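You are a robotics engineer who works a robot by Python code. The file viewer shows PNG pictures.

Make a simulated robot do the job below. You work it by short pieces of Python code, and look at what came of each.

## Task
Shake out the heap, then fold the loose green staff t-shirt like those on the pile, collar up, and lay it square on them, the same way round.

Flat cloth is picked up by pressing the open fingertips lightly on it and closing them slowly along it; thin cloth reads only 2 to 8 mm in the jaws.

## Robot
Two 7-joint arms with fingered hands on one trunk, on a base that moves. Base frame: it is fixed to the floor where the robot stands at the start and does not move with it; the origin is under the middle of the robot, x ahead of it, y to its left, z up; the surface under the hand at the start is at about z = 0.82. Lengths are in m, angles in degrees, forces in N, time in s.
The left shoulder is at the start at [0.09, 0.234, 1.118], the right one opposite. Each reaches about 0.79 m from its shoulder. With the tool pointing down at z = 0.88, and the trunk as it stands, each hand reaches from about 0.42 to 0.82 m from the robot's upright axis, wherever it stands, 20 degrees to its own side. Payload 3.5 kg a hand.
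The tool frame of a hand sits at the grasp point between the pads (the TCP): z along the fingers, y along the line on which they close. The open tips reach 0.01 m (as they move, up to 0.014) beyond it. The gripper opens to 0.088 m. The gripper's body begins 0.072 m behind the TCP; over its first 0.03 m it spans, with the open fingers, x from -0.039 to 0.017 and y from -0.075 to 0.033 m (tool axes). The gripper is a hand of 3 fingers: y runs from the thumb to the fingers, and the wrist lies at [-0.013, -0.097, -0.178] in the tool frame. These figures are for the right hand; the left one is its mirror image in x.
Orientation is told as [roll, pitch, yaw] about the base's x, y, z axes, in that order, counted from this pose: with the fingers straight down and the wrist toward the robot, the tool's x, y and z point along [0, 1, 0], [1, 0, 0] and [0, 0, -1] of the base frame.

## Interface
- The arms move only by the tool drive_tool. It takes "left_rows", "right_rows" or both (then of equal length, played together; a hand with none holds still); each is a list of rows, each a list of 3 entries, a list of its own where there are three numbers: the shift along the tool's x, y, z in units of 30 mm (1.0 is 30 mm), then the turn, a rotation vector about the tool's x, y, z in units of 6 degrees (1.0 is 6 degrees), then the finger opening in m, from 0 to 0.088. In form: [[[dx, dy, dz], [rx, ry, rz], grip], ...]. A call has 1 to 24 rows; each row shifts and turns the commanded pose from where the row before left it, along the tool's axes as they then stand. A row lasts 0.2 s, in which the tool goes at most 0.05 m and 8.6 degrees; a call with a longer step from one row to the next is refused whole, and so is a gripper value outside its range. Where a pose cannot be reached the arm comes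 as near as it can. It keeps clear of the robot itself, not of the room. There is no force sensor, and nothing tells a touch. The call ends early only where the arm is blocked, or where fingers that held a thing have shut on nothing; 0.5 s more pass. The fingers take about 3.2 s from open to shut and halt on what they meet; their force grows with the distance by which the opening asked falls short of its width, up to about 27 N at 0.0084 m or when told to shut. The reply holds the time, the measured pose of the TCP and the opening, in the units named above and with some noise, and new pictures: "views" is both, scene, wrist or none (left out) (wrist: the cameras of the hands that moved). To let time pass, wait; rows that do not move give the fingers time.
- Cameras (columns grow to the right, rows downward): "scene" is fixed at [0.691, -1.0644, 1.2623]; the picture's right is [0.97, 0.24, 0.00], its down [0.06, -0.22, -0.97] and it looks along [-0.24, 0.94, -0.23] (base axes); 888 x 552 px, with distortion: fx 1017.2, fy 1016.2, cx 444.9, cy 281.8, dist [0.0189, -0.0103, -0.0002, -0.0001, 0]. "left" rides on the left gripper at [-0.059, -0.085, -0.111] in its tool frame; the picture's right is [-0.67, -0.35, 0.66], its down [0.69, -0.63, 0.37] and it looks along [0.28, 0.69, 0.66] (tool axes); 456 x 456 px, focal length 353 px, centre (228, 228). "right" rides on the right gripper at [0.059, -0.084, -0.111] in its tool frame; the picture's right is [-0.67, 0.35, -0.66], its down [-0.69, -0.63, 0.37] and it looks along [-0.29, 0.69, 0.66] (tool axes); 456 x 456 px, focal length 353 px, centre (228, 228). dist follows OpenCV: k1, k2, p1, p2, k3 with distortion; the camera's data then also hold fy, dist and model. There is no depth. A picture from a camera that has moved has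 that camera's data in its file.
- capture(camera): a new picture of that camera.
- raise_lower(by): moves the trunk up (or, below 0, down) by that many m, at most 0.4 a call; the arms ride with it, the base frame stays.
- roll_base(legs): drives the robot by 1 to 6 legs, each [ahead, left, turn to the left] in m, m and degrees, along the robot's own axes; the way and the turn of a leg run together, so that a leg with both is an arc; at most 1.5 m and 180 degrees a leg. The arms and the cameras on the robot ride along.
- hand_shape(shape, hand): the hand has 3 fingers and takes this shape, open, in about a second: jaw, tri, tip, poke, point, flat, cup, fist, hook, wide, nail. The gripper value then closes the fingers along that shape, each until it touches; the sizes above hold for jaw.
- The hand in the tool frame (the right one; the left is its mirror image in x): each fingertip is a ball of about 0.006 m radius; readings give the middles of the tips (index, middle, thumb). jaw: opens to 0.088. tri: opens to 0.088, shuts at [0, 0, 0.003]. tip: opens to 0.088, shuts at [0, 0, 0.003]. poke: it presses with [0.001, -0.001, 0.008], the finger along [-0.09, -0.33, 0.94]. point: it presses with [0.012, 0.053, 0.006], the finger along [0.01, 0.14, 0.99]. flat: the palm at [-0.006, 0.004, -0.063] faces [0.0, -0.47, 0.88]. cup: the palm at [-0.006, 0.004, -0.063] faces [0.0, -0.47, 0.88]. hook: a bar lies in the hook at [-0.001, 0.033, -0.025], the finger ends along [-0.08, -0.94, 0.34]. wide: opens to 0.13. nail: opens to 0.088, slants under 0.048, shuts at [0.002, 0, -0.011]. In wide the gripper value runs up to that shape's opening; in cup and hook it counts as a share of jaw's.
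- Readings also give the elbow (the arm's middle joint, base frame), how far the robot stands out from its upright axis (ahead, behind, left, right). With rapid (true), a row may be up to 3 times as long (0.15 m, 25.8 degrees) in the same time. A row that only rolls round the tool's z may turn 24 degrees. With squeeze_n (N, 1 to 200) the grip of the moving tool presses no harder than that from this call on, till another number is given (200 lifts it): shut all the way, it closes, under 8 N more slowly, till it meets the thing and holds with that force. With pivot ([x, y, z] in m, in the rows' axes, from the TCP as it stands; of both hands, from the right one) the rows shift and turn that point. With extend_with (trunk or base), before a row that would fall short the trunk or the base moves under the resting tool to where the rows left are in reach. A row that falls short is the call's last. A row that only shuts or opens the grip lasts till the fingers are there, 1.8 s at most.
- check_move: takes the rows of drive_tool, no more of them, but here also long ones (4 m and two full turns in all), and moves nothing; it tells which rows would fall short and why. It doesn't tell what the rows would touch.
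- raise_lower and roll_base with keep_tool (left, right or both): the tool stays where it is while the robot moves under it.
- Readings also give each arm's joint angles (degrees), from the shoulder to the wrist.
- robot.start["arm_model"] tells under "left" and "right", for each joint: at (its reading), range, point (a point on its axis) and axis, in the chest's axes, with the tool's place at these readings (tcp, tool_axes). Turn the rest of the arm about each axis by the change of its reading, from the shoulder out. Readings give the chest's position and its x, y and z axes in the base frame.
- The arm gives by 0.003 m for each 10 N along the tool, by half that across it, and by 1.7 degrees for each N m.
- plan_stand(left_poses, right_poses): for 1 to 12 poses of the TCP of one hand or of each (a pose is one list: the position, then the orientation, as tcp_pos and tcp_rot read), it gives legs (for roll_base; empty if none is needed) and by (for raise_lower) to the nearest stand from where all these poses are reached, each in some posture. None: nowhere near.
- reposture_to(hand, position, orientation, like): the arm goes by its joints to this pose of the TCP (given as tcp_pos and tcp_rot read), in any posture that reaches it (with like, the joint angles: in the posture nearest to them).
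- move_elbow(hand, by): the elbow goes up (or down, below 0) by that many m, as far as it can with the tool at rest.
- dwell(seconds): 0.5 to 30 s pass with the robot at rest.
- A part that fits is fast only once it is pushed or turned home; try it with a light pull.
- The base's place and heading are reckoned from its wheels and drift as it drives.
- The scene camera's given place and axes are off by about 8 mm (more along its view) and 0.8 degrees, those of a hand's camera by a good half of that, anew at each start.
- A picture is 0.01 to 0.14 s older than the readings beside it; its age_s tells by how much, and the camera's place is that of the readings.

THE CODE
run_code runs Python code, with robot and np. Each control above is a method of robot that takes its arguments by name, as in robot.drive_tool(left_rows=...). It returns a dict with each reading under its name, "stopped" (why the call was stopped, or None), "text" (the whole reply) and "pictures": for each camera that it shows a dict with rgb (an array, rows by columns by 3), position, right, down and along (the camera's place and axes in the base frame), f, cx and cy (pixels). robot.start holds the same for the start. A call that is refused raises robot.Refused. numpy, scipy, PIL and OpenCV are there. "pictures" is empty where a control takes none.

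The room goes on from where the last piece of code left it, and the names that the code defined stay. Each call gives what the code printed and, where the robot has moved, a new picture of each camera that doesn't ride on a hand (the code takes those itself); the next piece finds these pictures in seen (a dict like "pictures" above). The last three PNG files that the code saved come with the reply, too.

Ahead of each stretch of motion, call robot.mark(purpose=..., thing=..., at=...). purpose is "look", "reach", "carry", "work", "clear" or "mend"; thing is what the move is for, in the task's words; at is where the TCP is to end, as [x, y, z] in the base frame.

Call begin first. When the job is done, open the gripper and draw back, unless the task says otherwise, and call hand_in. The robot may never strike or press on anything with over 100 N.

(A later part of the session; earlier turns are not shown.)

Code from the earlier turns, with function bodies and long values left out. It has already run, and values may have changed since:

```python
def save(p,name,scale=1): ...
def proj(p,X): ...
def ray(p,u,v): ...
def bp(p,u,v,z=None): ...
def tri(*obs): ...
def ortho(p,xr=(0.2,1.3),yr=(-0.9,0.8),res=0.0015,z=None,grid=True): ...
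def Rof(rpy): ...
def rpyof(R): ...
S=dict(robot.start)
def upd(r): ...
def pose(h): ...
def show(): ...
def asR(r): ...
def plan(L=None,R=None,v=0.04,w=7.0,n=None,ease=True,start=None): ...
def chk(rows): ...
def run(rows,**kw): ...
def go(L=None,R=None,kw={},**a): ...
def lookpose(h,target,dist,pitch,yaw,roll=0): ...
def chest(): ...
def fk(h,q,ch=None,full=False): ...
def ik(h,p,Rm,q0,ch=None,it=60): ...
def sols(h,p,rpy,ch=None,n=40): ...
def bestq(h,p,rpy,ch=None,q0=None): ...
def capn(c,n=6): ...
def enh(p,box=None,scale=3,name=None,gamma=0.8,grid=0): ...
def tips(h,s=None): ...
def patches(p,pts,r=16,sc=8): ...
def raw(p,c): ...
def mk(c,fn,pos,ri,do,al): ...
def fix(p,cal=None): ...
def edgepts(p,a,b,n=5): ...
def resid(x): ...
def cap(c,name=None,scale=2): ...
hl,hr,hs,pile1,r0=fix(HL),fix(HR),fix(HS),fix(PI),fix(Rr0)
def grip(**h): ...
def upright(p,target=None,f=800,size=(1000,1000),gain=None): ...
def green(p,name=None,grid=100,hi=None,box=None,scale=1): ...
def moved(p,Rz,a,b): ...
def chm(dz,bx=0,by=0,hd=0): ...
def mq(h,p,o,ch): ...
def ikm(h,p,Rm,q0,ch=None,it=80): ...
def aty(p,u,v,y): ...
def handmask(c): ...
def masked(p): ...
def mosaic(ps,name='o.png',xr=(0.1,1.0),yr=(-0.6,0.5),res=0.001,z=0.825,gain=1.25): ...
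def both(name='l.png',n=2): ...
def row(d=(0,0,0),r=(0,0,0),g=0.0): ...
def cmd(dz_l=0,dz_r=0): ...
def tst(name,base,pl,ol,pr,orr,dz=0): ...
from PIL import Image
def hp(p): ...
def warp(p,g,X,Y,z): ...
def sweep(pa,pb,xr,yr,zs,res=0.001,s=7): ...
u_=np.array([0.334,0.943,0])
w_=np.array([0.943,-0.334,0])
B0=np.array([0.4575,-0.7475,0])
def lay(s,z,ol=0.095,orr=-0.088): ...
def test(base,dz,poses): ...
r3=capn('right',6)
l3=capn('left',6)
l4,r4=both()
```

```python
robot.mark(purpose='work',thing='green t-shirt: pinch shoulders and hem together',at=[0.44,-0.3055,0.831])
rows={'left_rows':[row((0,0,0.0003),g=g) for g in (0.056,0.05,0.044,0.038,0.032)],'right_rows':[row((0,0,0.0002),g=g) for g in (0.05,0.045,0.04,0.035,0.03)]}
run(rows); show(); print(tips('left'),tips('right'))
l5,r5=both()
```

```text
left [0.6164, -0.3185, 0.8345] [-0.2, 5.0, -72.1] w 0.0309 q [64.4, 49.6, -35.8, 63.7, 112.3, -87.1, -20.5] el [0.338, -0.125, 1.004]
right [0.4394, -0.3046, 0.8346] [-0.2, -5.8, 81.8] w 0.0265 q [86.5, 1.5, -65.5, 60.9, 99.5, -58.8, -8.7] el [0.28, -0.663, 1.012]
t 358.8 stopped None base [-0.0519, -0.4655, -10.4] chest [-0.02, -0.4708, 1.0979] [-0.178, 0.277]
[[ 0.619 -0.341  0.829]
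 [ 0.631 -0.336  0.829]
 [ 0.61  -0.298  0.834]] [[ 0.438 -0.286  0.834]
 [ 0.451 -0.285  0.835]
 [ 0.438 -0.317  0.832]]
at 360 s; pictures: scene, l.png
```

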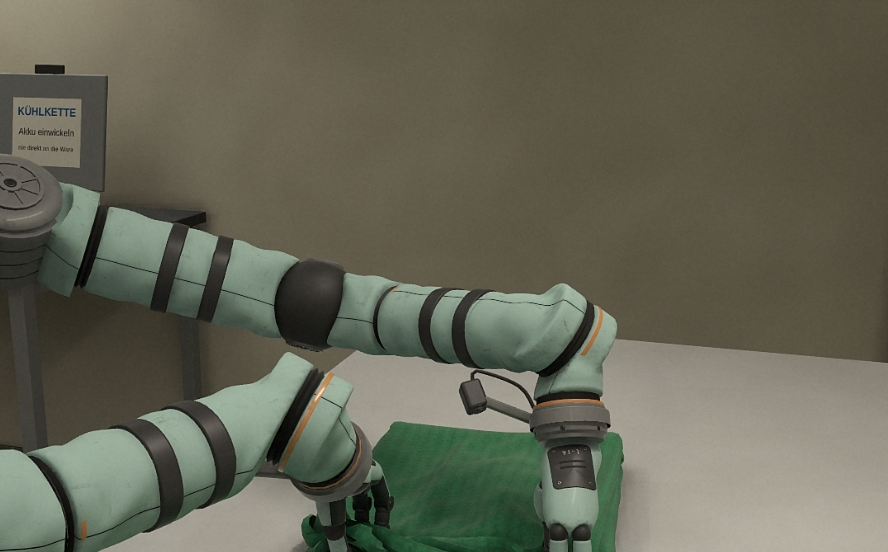

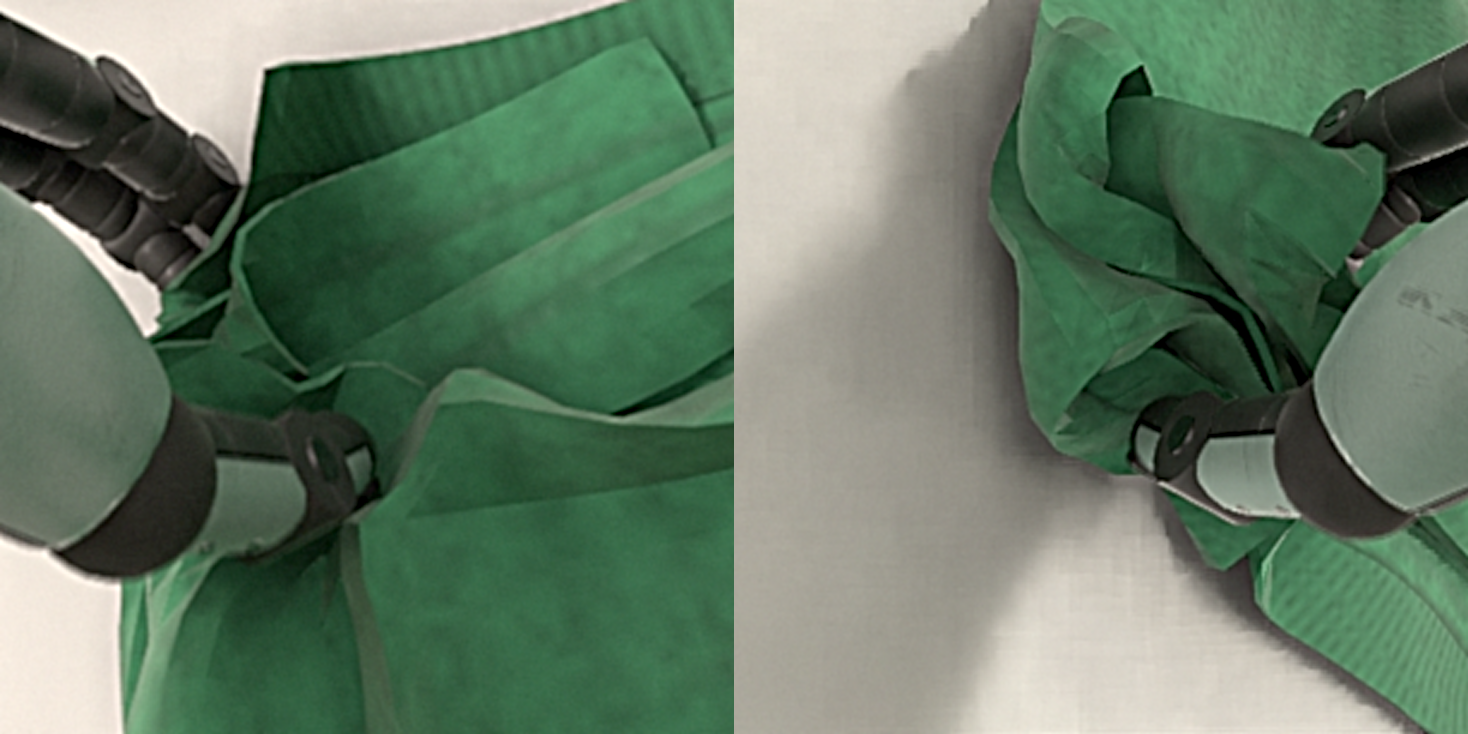

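```python
rows={'left_rows':[row(g=g) for g in (0.025,0.019,0.013,0.006,0.0)],'right_rows':[row(g=g) for g in (0.022,0.017,0.012,0.006,0.0)]}
run(rows); grip(left=0.0,right=0.0); show(); print(tips('left'),tips('right'))
both('a.png')
robot.mark(purpose='carry',thing='folded green t-shirt to the pile',at=[0.44,-0.30,0.88])
go([((0.615,-0.314,0.878),[0,2,-72],0)],[((0.441,-0.301,0.878),[0,-5,81],0)],v=0.012,start=cmd(0.003,0.003)); show()
both('l.png')
```

```text
left [0.6155, -0.318, 0.8345] [-0.3, 4.8, -72.1] w 0.008 q [64.3, 49.6, -35.7, 63.7, 112.5, -87.0, -20.6] el [0.337, -0.125, 1.004]
right [0.4398, -0.3043, 0.836] [-0.4, -5.8, 81.8] w 0.0105 q [86.7, 1.5, -65.4, 60.8, 99.5, -58.8, -8.7] el [0.28, -0.663, 1.013]
t 362.4 stopped None base [-0.0519, -0.4655, -10.4] chest [-0.0206, -0.4705, 1.098] [-0.178, 0.277]
[[ 0.613 -0.326  0.831]
 [ 0.627 -0.325  0.83 ]
 [ 0.612 -0.311  0.834]] [[ 0.437 -0.292  0.834]
 [ 0.451 -0.293  0.835]
 [ 0.441 -0.31   0.835]]
left [0.6164, -0.3127, 0.8769] [0.3, 2.2, -72.1] w 0.0057 q [65.3, 53.5, -33.6, 68.1, 116.3, -89.3, -17.7] el [0.335, -0.11, 1.02]
right [0.4413, -0.3012, 0.8761] [0.3, -4.3, 81.3] w 0.0095 q [91.6, 2.4, -63.8, 62.3, 102.5, -63.7, -3.0] el [0.287, -0.66, 1.039]
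t 364.1 stopped None base [-0.0519, -0.4655, -10.4] chest [-0.0176, -0.4698, 1.0977] [-0.178, 0.277]
at 366 s; pictures: scene, a.png, l.png
```

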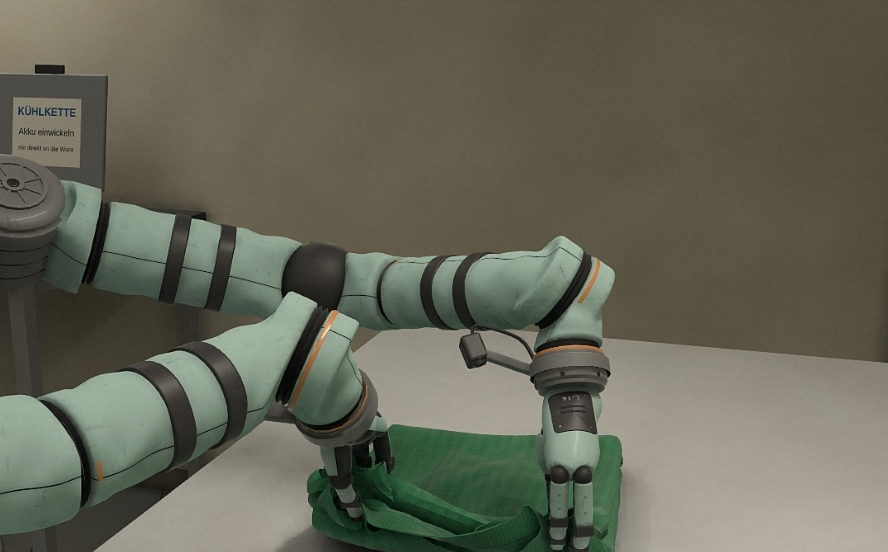

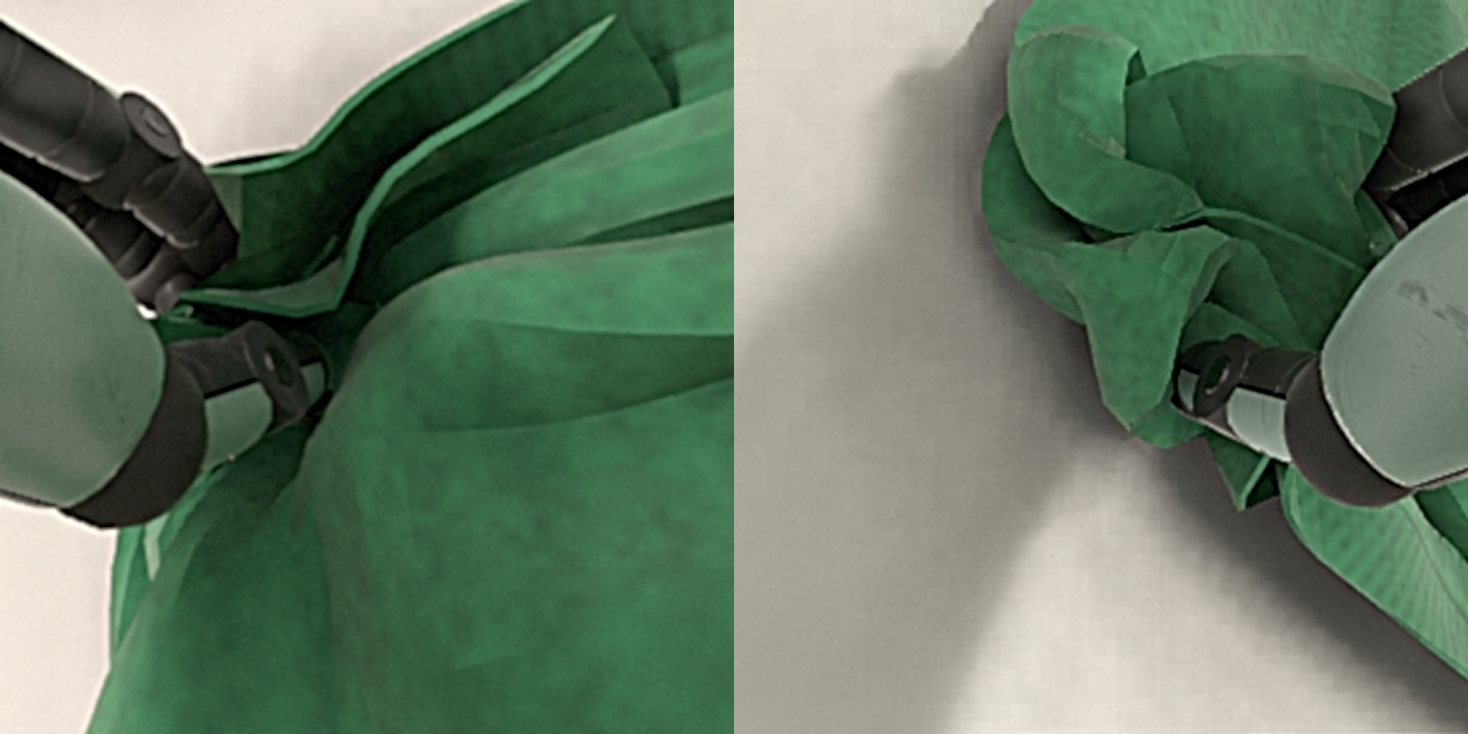

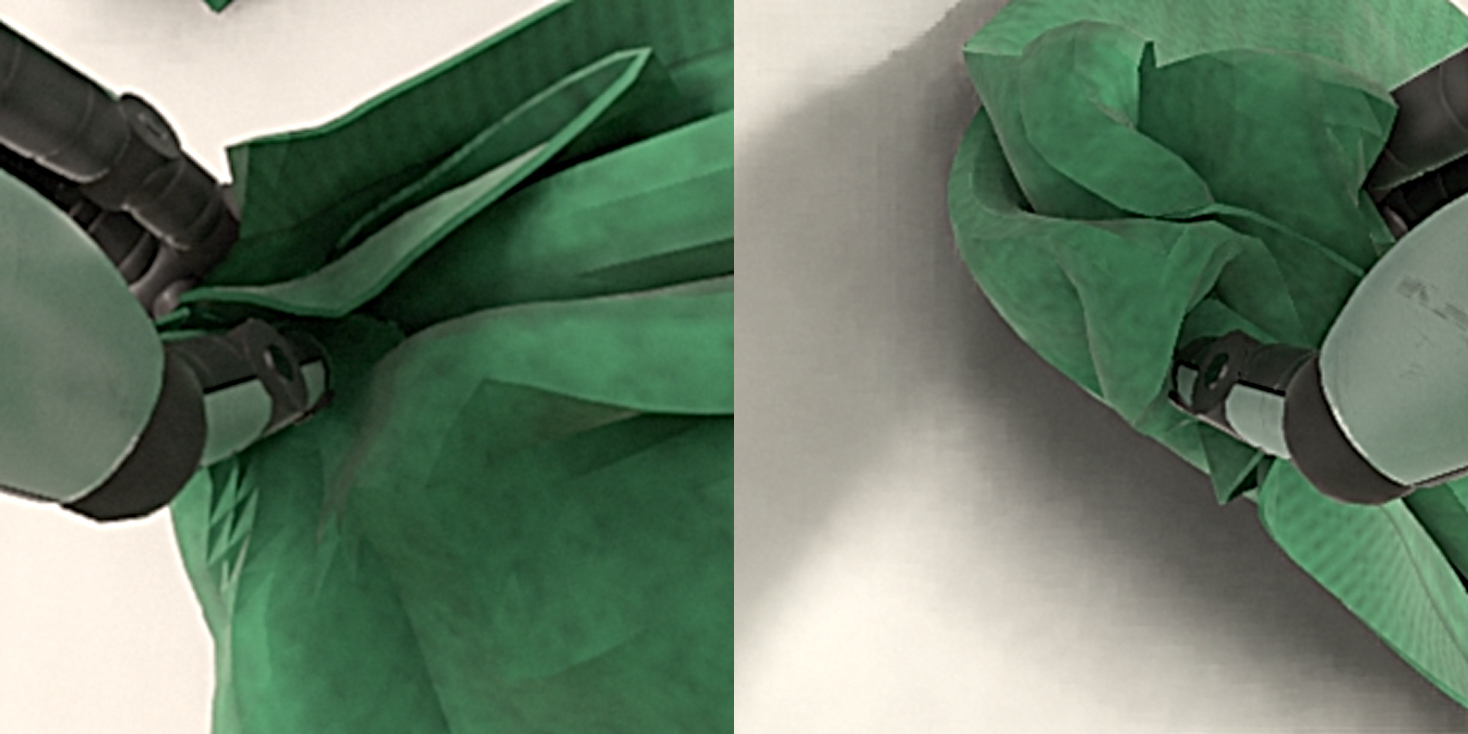

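```python
L=[((0.618,-0.295,0.96),[0,-2,-74],0),((0.616,-0.28,1.08),[0,-8,-76],0),((0.612,-0.30,1.19),[0,-14,-78],0)]
R=[((0.437,-0.284,0.96),[0,-5,79],0),((0.435,-0.266,1.08),[0,-5,77],0),((0.432,-0.275,1.19),[0,-5,74],0)]
rows=plan(L,R,v=0.022)
r=robot.check_move(**rows); print(r['text'][:500])
if 'every row' in r['text']:
    robot.mark(purpose='carry',thing='folded green t-shirt to the pile',at=[0.432,-0.275,1.19])
    run(rows); show()
    s6=capn('scene',6); green(s6,'s.png',box=(250,120,700,552),scale=2.5,grid=50)
    l6=capn('left',4); r6=capn('right',4)
    Image.fromarray(np.hstack([np.array(enh(l6,(0,0,456,456),1.7)),np.array(enh(r6,(0,0,456,456),1.7))])).save('l.png')
```

```text
right hand would fall short: row 12, 13, 14, 15, 16 (row 12: the arm would meet the robot's body; short by 0.018 m and 1.0 degrees; the last pose is in reach with the trunk moved by 0.1 m; with extend_with the robot looks for a place from which the rows are in reach)
left fingertips at the last pose, as now bent (base frame): [[0.609, -0.308, 1.188], [0.623, -0.307, 1.189], [0.61, -0.293, 1.186]]
right fingertips at the last pose, as now bent (base frame): [[0.429, -0.265, 1.188], [0.444, -0.266
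at 370 s; pictures: scene
```

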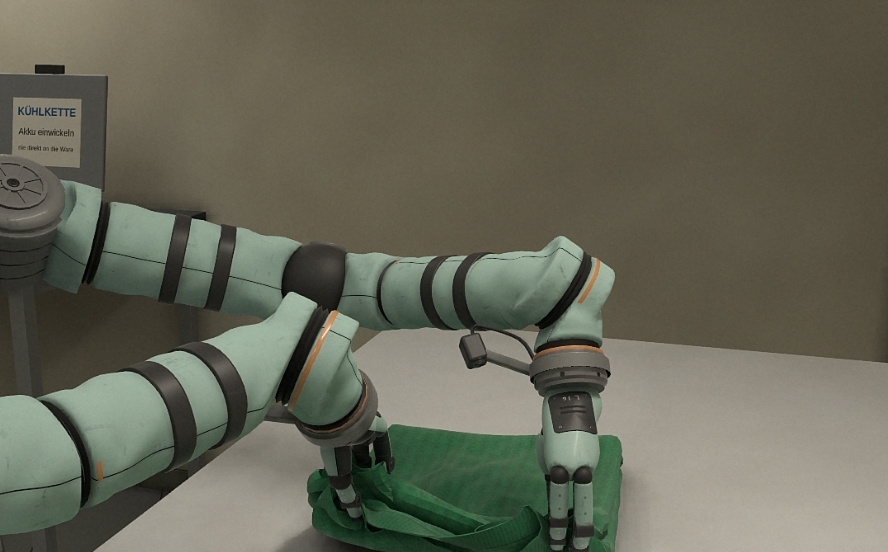

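```python
L=[((0.618,-0.305,0.96),[0,-3,-74],0),((0.616,-0.308,1.08),[0,-12,-76],0),((0.612,-0.335,1.20),[0,-20,-78],0)]
R=[((0.437,-0.293,0.96),[0,-8,79],0),((0.435,-0.292,1.08),[0,-15,77],0),((0.432,-0.31,1.20),[0,-22,74],0)]
rows=plan(L,R,v=0.022)
r=robot.check_move(**rows); print(r['text'][:500])
if 'every row' in r['text']:
    robot.mark(purpose='carry',thing='folded green t-shirt to the pile',at=[0.432,-0.31,1.20])
    run(rows); show()
    s6=capn('scene',6); green(s6,'s.png',box=(250,120,700,552),scale=2.5,grid=50)
    l6=capn('left',4); r6=capn('right',4)
    Image.fromarray(np.hstack([np.array(enh(l6,(0,0,456,456),1.7)),np.array(enh(r6,(0,0,456,456),1.7))])).save('l.png')
```

```text
every row is in reach
left fingertips at the last pose, as now bent (base frame): [[0.61, -0.343, 1.199], [0.624, -0.342, 1.2], [0.61, -0.328, 1.196]]
right fingertips at the last pose, as now bent (base frame): [[0.429, -0.299, 1.201], [0.444, -0.301, 1.202], [0.431, -0.317, 1.197]]
left [0.6137, -0.3342, 1.2001] [-0.4, -20.2, -77.6] w 0.0044 q [98.5, 56.2, -27.2, 47.2, 144.8, -112.8, -6.8] el [0.358, -0.147, 1.17]
right [0.4322, -0.311, 1.2002] [0.0, -22.1, 74.0] w 0.0071 q [116.2, 16.7, -47.3, 69.5, 116.1, -69.2, 16.3] el [0.288, -0.695, 1.196]
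t 378.3 stopped None base [-0.0519, -0.4655, -10.4] chest [-0.0175, -0.47, 1.0976] [-0.178, 0.277]
at 380 s; pictures: scene, s.png, l.png
```

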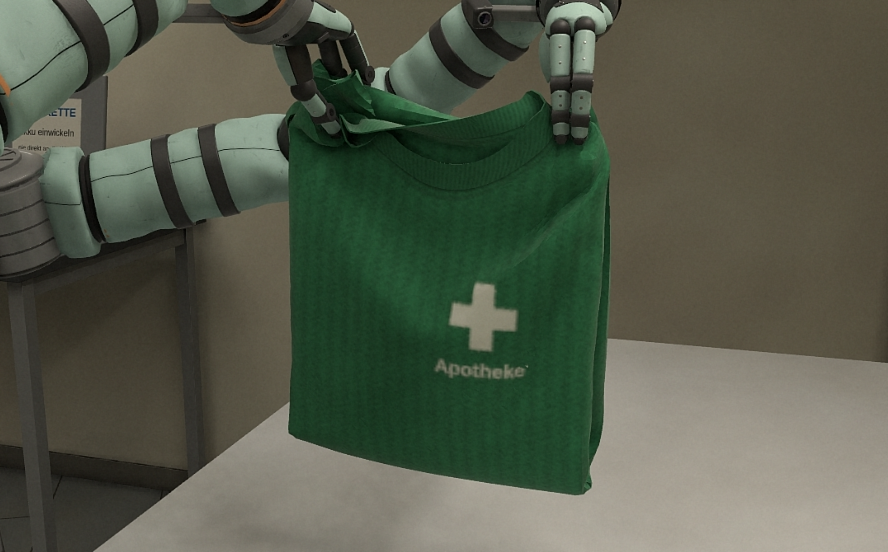

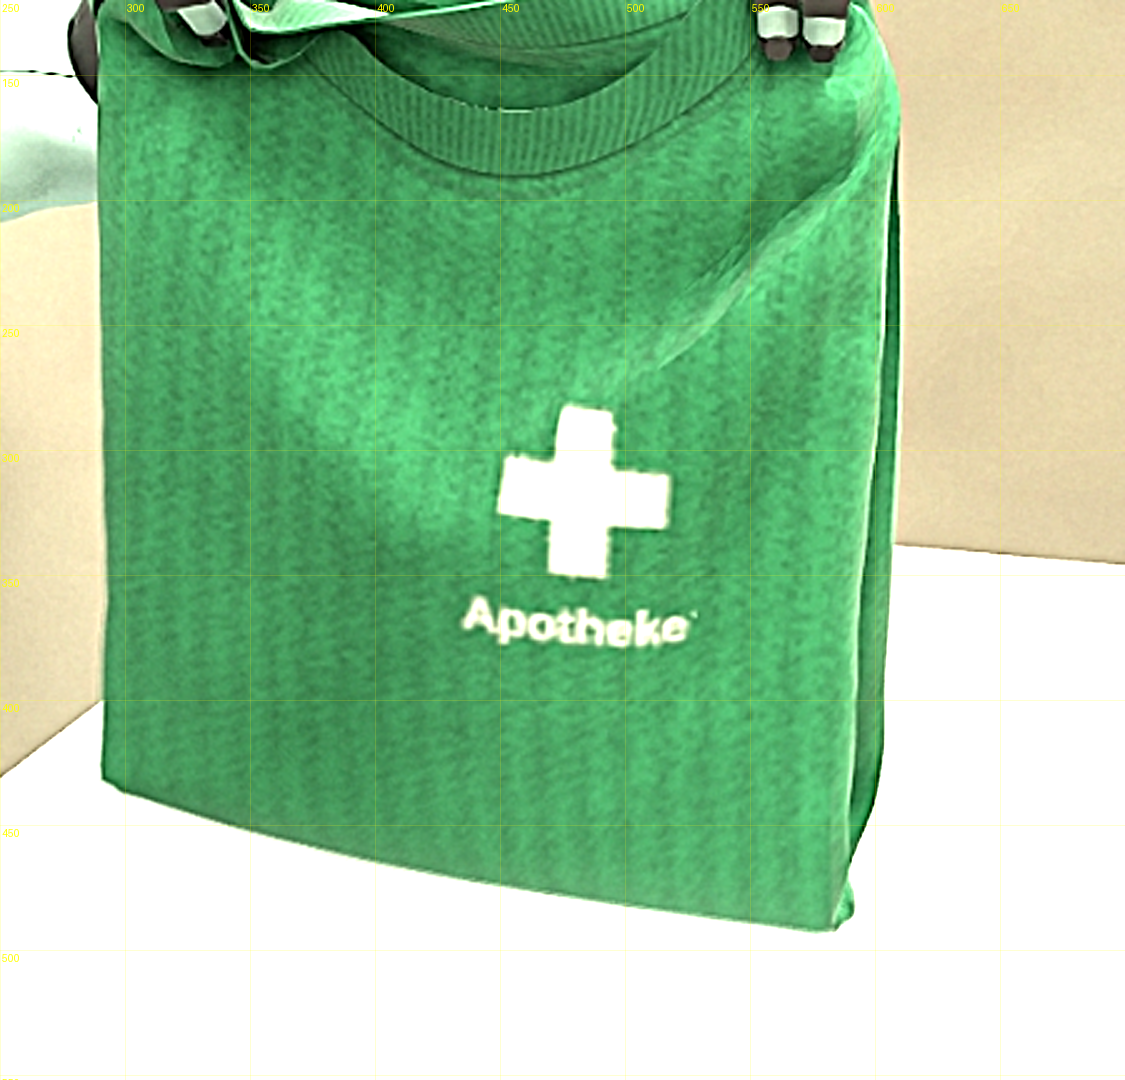

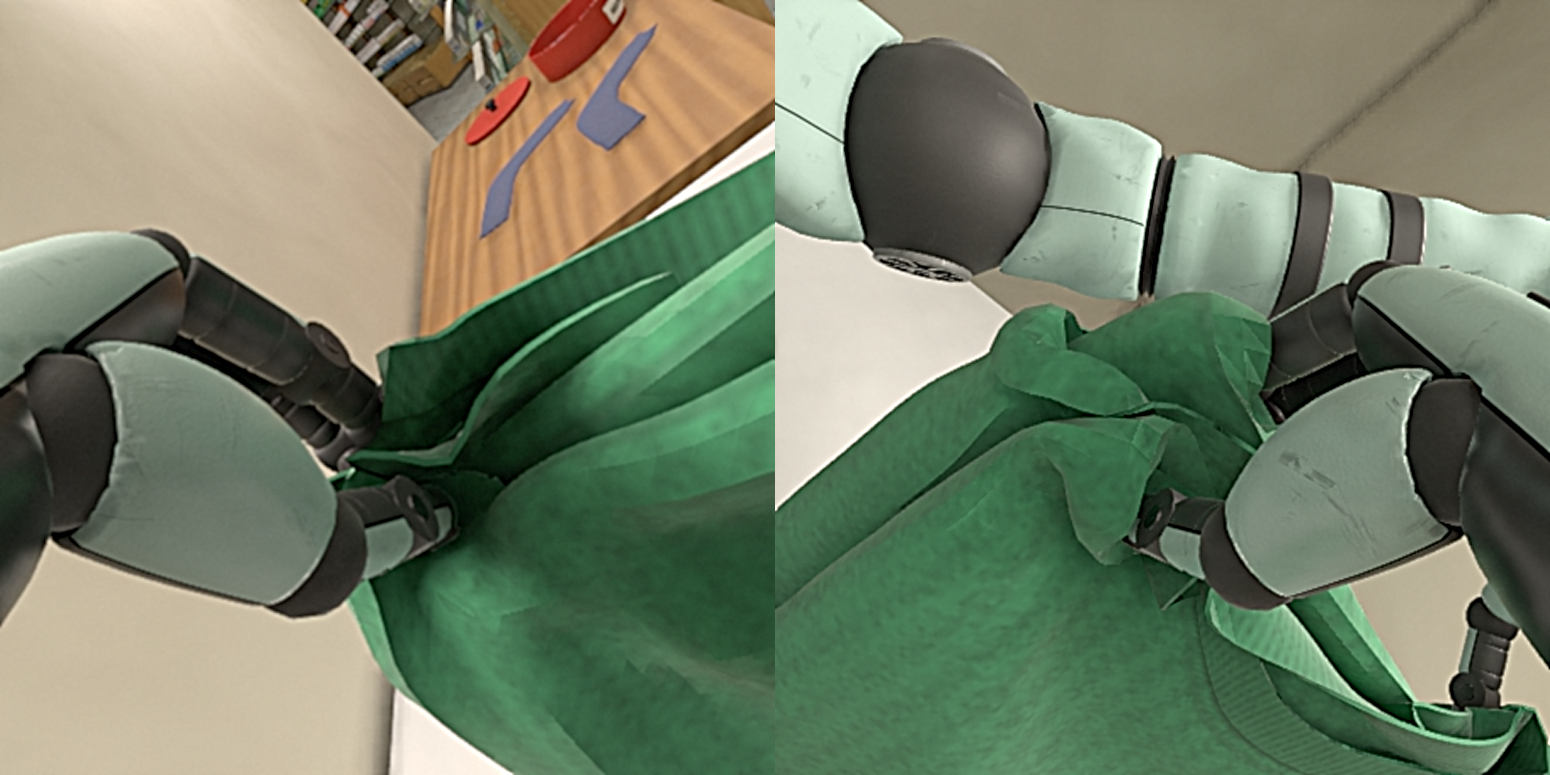

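```python
pl_,pr_=pose('left')[0],pose('right')[0]
e=(pl_-pr_); e[2]=0; D=np.linalg.norm(e); e/=D; nrm=np.array([-e[1],e[0],0]); mid=(pl_+pr_)/2
def onplane(p,u,v,off=0):
    d=np.array(p['along'])+np.array(p['right'])*(u-p['cx'])/p['f']+np.array(p['down'])*(v-p['cy'])/p['f']; o=np.array(p['position'])
    t=((mid+off*nrm-o)@nrm)/(d@nrm); q=o+t*d-mid; return np.round([q@e,q[2]],3)
print(D,e)
for nm,(u,v) in dict(bn=(290,434),bm=(440,473),bf=(584,492),bf2=(592,484),tn=(289,115),mn=(291,280),tf=(609,165),mf=(603,280),neckc=(455,164),logo=(484,317),farneck=(532,92),lt=(570,140),rt=(335,130)).items():
    print(nm,onplane(s6,u,v),onplane(s6,u,v,-0.015))
print(proj(s6,pl_),proj(s6,pr_))
a=np.array(ortho(pile1,(0.25,0.8),(-0.88,-0.3),0.0006,0.88)); Image.fromarray(a).save('o.png')
green(s6,'s.png',box=(260,30,640,200),scale=4,grid=50)
```

```text
0.18297674715657183 [ 0.992 -0.127  0.   ]
bn [-0.138 -0.261] [-0.129 -0.254]
bm [-0.002 -0.274] [ 0.004 -0.266]
bf [ 0.115 -0.27 ] [ 0.119 -0.263]
bf2 [ 0.121 -0.262] [ 0.124 -0.255]
tn [-0.13   0.007] [-0.121  0.008]
mn [-0.133 -0.126] [-0.124 -0.122]
tf [ 0.124 -0.02 ] [ 0.127 -0.018]
mf [ 0.123 -0.103] [ 0.126 -0.099]
neckc [ 0.009 -0.025] [ 0.014 -0.023]
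logo [ 0.033 -0.14 ] [ 0.038 -0.136]
farneck [0.066 0.029] [0.071 0.03 ]
lt [ 0.095 -0.004] [ 0.099 -0.002]
rt [-0.09  -0.004] [-0.082 -0.002]
[565.2   134.627] [333.147 125.242]
at 380 s; pictures: o.png, s.png
```

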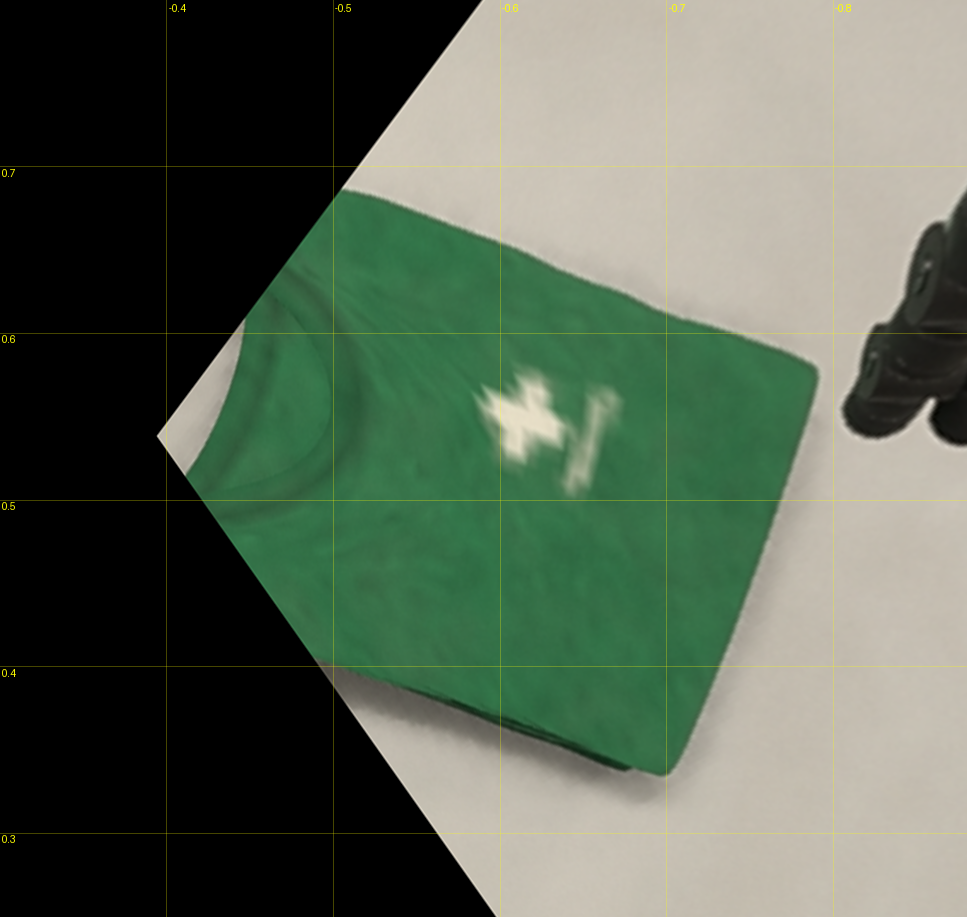

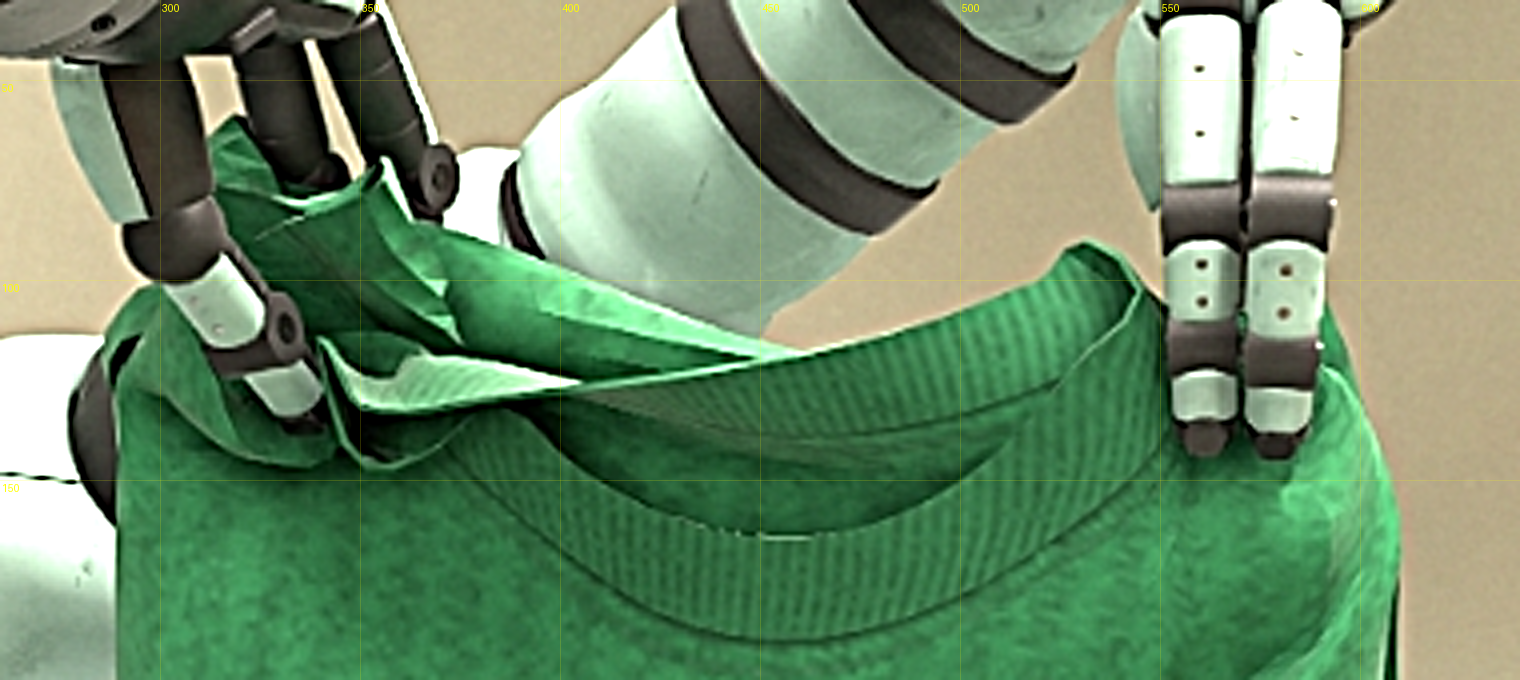

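```python
a=np.array(green(l3,box=(130,0,456,130),scale=4,grid=20)); Image.fromarray(a).save('a.png')
b=np.array(green(r3,box=(0,350,326,456),scale=4,grid=20)); Image.fromarray(b).save('b.png')
c=np.array(green(l4,box=(130,30,456,170),scale=4,grid=20)); Image.fromarray(c).save('c.png')
```

```text
at 380 s; pictures: a.png, b.png, c.png
```

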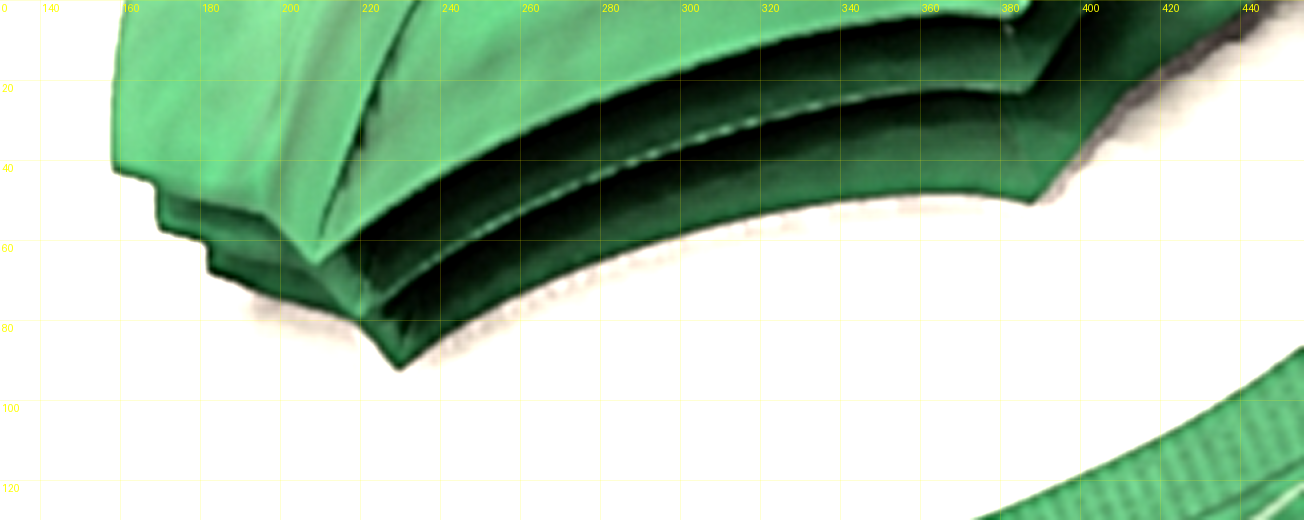

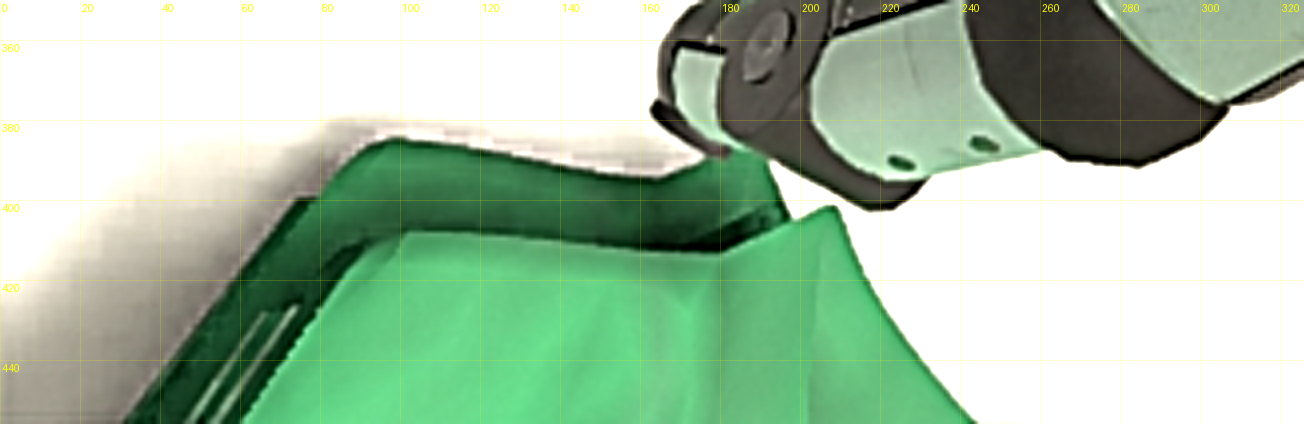

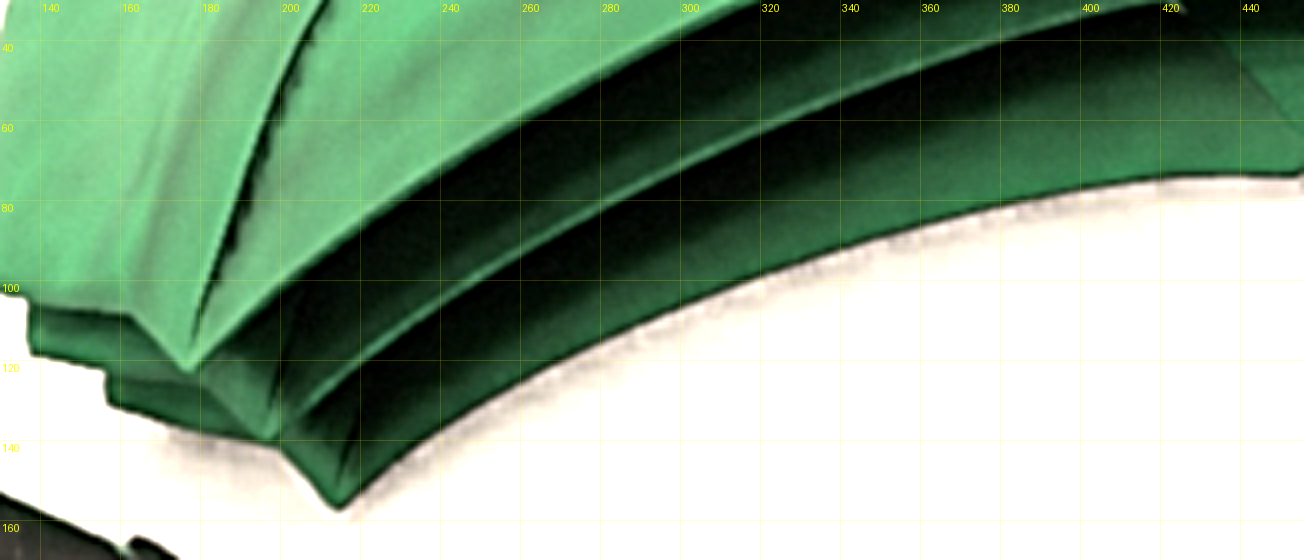

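```python
def sw(p): return np.round([(p-B0)@u_,(p-B0)@w_,p[2]],3)
for nm,t in (('top far neck',tri((l3,208.5,65.5),(l4,177,122.5))),('mid far neck',tri((l3,220,79),(l4,197,139))),('bot far neck',tri((l3,230,92),(l4,214.5,157))),('mid far corner',tri((l3,170,57),(l4,138,118))),('bot far corner',tri((l3,182,68),(l4,157,131))),('top near neck',tri((l3,384,4),(r3,208,401)))):
    print(nm,t,sw(t[0]))
for z in (0.865,0.875):
    print(z,'far corner',sw(bp(l3,158,42,z)),'near corner',sw(bp(r3,97,409,z)))
```

```text
top far neck (array([ 0.644, -0.449,  0.86 ]), [0.0003639099594664644, 0.0003639099594663961]) [0.344 0.077 0.86 ]
mid far neck (array([ 0.645, -0.447,  0.843]), [0.000733561217178073, 0.0007335612171777366]) [0.346 0.076 0.843]
bot far neck (array([ 0.647, -0.446,  0.823]), [0.00035957060230677767, 0.0003595706023070056]) [0.348 0.078 0.823]
mid far corner (array([ 0.69 , -0.501,  0.853]), [0.00038570133917159685, 0.0003857013391715776]) [0.31  0.137 0.853]
bot far corner (array([ 0.692, -0.503,  0.833]), [0.00043360821241906057, 0.00043360821241921534]) [0.309 0.139 0.833]
top near neck (array([ 0.507, -0.399,  0.859]), [0.0008336931086753199, 0.0008336931086754874]) [ 0.345 -0.07   0.859]
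0.865 far corner [0.298 0.145 0.865] near corner [ 0.308 -0.131  0.865]
0.875 far corner [0.31  0.133 0.875] near corner [ 0.309 -0.135  0.875]
at 380 s; pictures: none, as the robot has not moved
```

```python
def lay(s,z,wc=0.008,D=0.183,ds=0.0,dz=0.0):
    c=B0+s*u_+wc*w_+[0,0,z]; return c+D/2*w_+ds*u_+[0,0,dz],c-D/2*w_-ds*u_-[0,0,dz]
path=[(0.28,1.195,-25,-80,-15,70),(0.12,1.19,-33,-80,-8,64),(-0.02,1.18,-40,-78,0,60),(-0.005,1.14,-38,-80,3,60),(0.07,1.105,-35,-82,6,60),(0.16,1.03,-35,-85,12,62),(0.235,0.955,-35,-88,20,64),(0.275,0.912,-38,-90,26,66)]
def wp(path):
    L=[];R=[]
    for s,z,pl,yl,pr,yr in path:
        a,b=lay(s,z); L.append((a,[0,pl,yl],0)); R.append((b,[0,pr,yr],0))
    return L,R
L,R=wp(path)
rows=plan(L,R,v=0.045); print(len(rows['left_rows']))
r=robot.check_move(**rows); print(r['text'][:900])
qL=np.array(S['left_joint angles']); qR=np.array(S['right_joint angles'])
test((-0.0519,-0.4655,-10.4),-0.009,[(a[0],a[1],b[0],b[1]) for a,b in zip(L,R)])
```

```text
25
Traceback (most recent call last):
  File "code128", line 11, in <module>
    r=robot.check_move(**rows); print(r['text'][:900])
Refused: the rows must be a list of 1 to 24 entries
at 380 s; pictures: none, as the robot has not moved
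```

```python
rows=plan(L,R,v=0.049,w=8.3,ease=False); print(len(rows['left_rows']))
r=robot.check_move(**rows); print(r['text'][:900])
qL=np.array(S['left_joint angles']); qR=np.array(S['right_joint angles'])
test((-0.0519,-0.4655,-10.4),-0.009,[(a[0],a[1],b[0],b[1]) for a,b in zip(L,R)])
```

```text
24
every row is in reach
left fingertips at the last pose, as now bent (base frame): [[0.637, -0.53, 0.914], [0.65, -0.532, 0.914], [0.642, -0.517, 0.906]]
right fingertips at the last pose, as now bent (base frame): [[0.467, -0.451, 0.903], [0.482, -0.455, 0.902], [0.469, -0.467, 0.913]]
(-0.0519, -0.4655, -10.4) -0.009
    L e0.002 m 8 q4= 10 R e0.000 m44 q4= 71
    L e0.000 m36 q4= 38 R e0.000 m28 q4= 91
    L e0.000 m26 q4= 28 R e0.000 m10 q4= 95
    L e0.000 m32 q4= 34 R e0.000 m15 q4=100
    L e0.000 m40 q4= 45 R e0.000 m26 q4=100
    L e0.000 m43 q4= 49 R e0.000 m39 q4= 93
    L e0.000 m36 q4= 38 R e0.000 m46 q4= 77
    L e0.002 m 8 q4= 10 R e0.000 m36 q4= 60
at 380 s; pictures: scene
```

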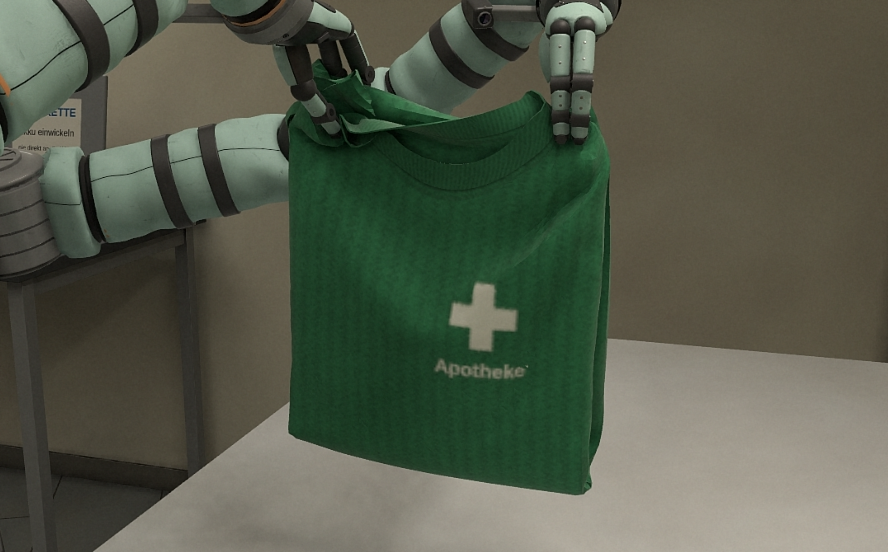

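```python
a,b=lay(-0.02,1.18)
L=[((0.585,-0.56,1.195),[0,-30,-78],0),(a,[0,-40,-78],0)]
R=[((0.408,-0.512,1.195),[0,-10,66],0),(b,[0,0,60],0)]
rows=plan(L,R,v=0.028); print(len(rows['left_rows']))
r=robot.check_move(**rows); print(r['text'][:300])
if 'every row' in r['text']:
    robot.mark(purpose='carry',thing='folded green t-shirt to the pile',at=list(map(float,b)))
    run(rows); show()
    l7=capn('left',4); r7=capn('right',4)
    Image.fromarray(np.hstack([np.array(enh(l7,(0,0,456,456),1.7)),np.array(enh(r7,(0,0,456,456),1.7))])).save('l.png')
```

```text
18
every row is in reach
left fingertips at the last pose, as now bent (base frame): [[0.539, -0.809, 1.181], [0.552, -0.809, 1.181], [0.541, -0.796, 1.173]]
right fingertips at the last pose, as now bent (base frame): [[0.371, -0.727, 1.175], [0.385, -0.732, 1.175], [0.37, -0.745, 1.178]]
left [0.544, -0.8031, 1.1781] [0.4, -39.7, -78.3] w 0.0042 q [110.5, 5.2, -30.4, 31.8, 104.0, -51.7, -19.5] el [0.335, -0.412, 1.154]
right [0.3711, -0.7413, 1.1794] [0.1, -0.1, 59.8] w 0.0063 q [99.9, 77.0, -42.8, 97.2, 154.9, -105.8, 18.8] el [0.137, -0.966, 1.196]
t 384.0 stopped None base [-0.0519, -0.4655, -10.4] chest [-0.0185, -0.4737, 1.0978] [-0.178, 0.277]
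at 386 s; pictures: scene, l.png
```

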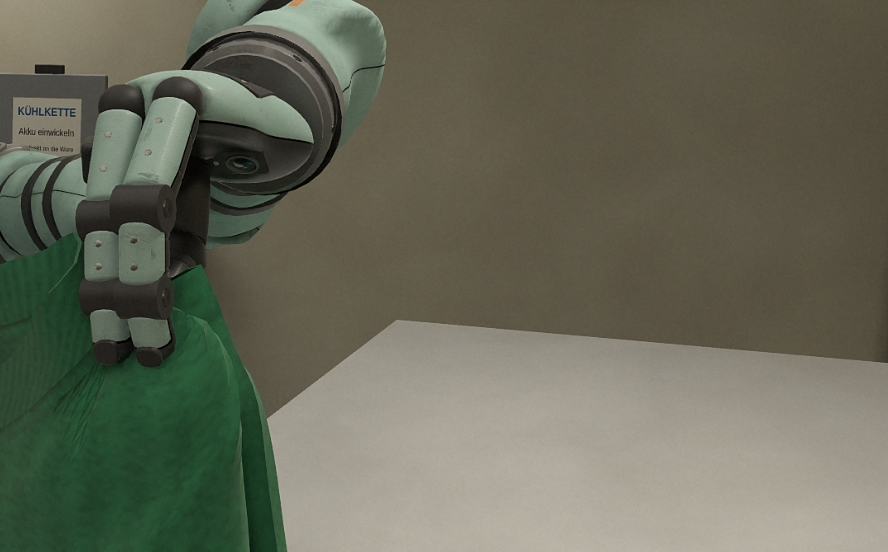

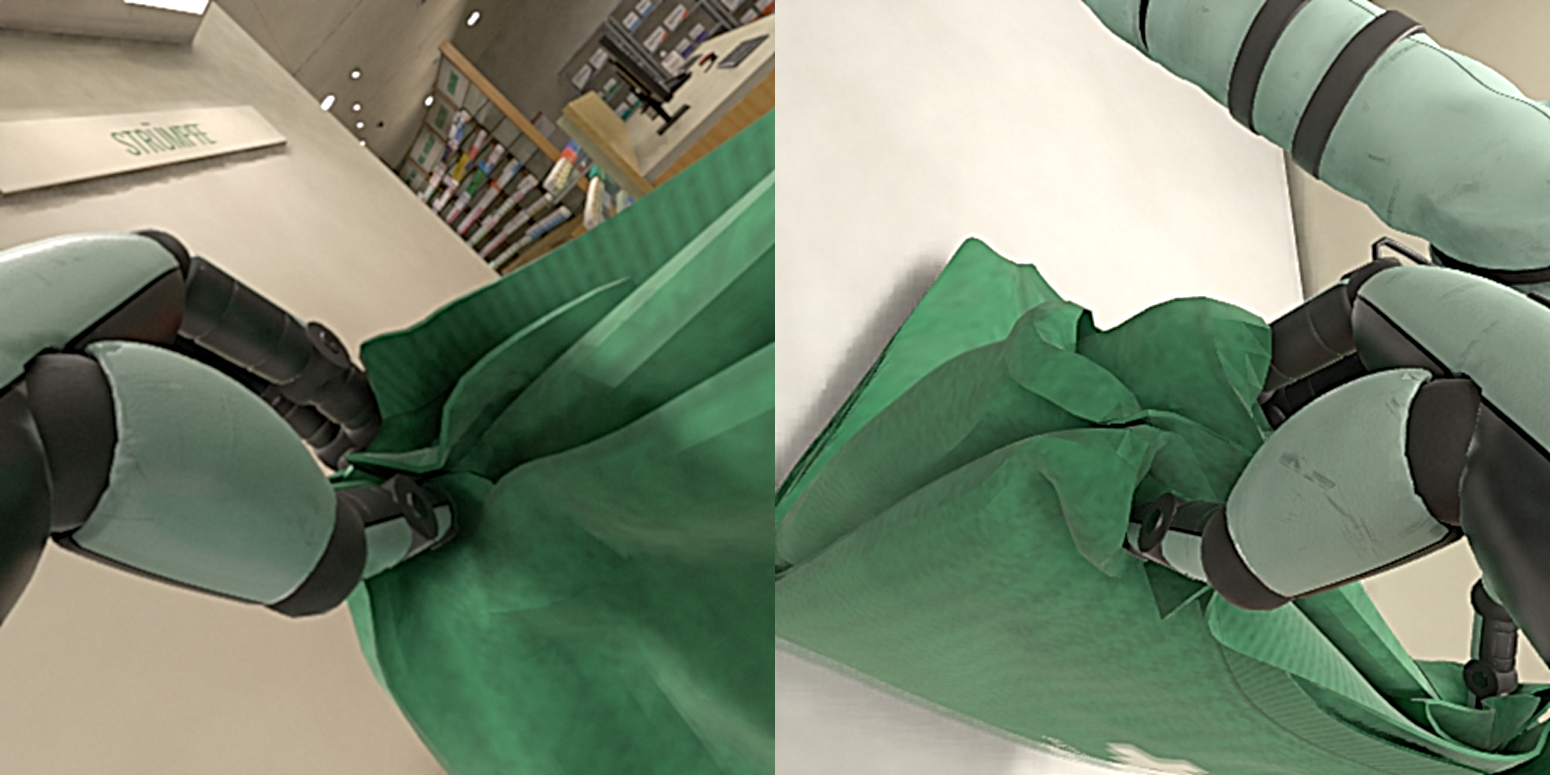

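```python
L,R=wp([(-0.008,1.142,-38,-79,4,60),(0.045,1.118,-36,-80,8,60),(0.11,1.075,-35,-81,12,61)])
rows=plan(L,R,v=0.018); print(len(rows['left_rows']))
r=robot.check_move(**rows); print(r['text'][:300])
if 'every row' in r['text']:
    robot.mark(purpose='carry',thing='lay the folded green t-shirt on the pile',at=list(map(float,lay(0.275,0.91)[1])))
    run(rows); show()
    l7=capn('left',4); r7=capn('right',4)
    Image.fromarray(np.hstack([np.array(enh(l7,(0,0,456,456),1.7)),np.array(enh(r7,(0,0,456,456),1.7))])).save('l.png')
```

```text
11
every row is in reach
left fingertips at the last pose, as now bent (base frame): [[0.582, -0.683, 1.077], [0.596, -0.683, 1.077], [0.584, -0.67, 1.07]]
right fingertips at the last pose, as now bent (base frame): [[0.414, -0.603, 1.07], [0.429, -0.608, 1.068], [0.415, -0.62, 1.075]]
left [0.5876, -0.6755, 1.0748] [0.0, -35.6, -80.8] w 0.0042 q [88.5, 21.3, -31.2, 56.3, 109.6, -60.4, -20.4] el [0.376, -0.304, 1.063]
right [0.4154, -0.6139, 1.0746] [0.2, 11.8, 61.2] w 0.0063 q [102.4, 53.6, -55.7, 97.8, 135.0, -100.6, 29.9] el [0.234, -0.889, 1.173]
t 388.5 stopped None base [-0.0519, -0.4655, -10.4] chest [-0.0176, -0.4721, 1.0983] [-0.178, 0.277]
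at 390 s; pictures: scene, l.png
```

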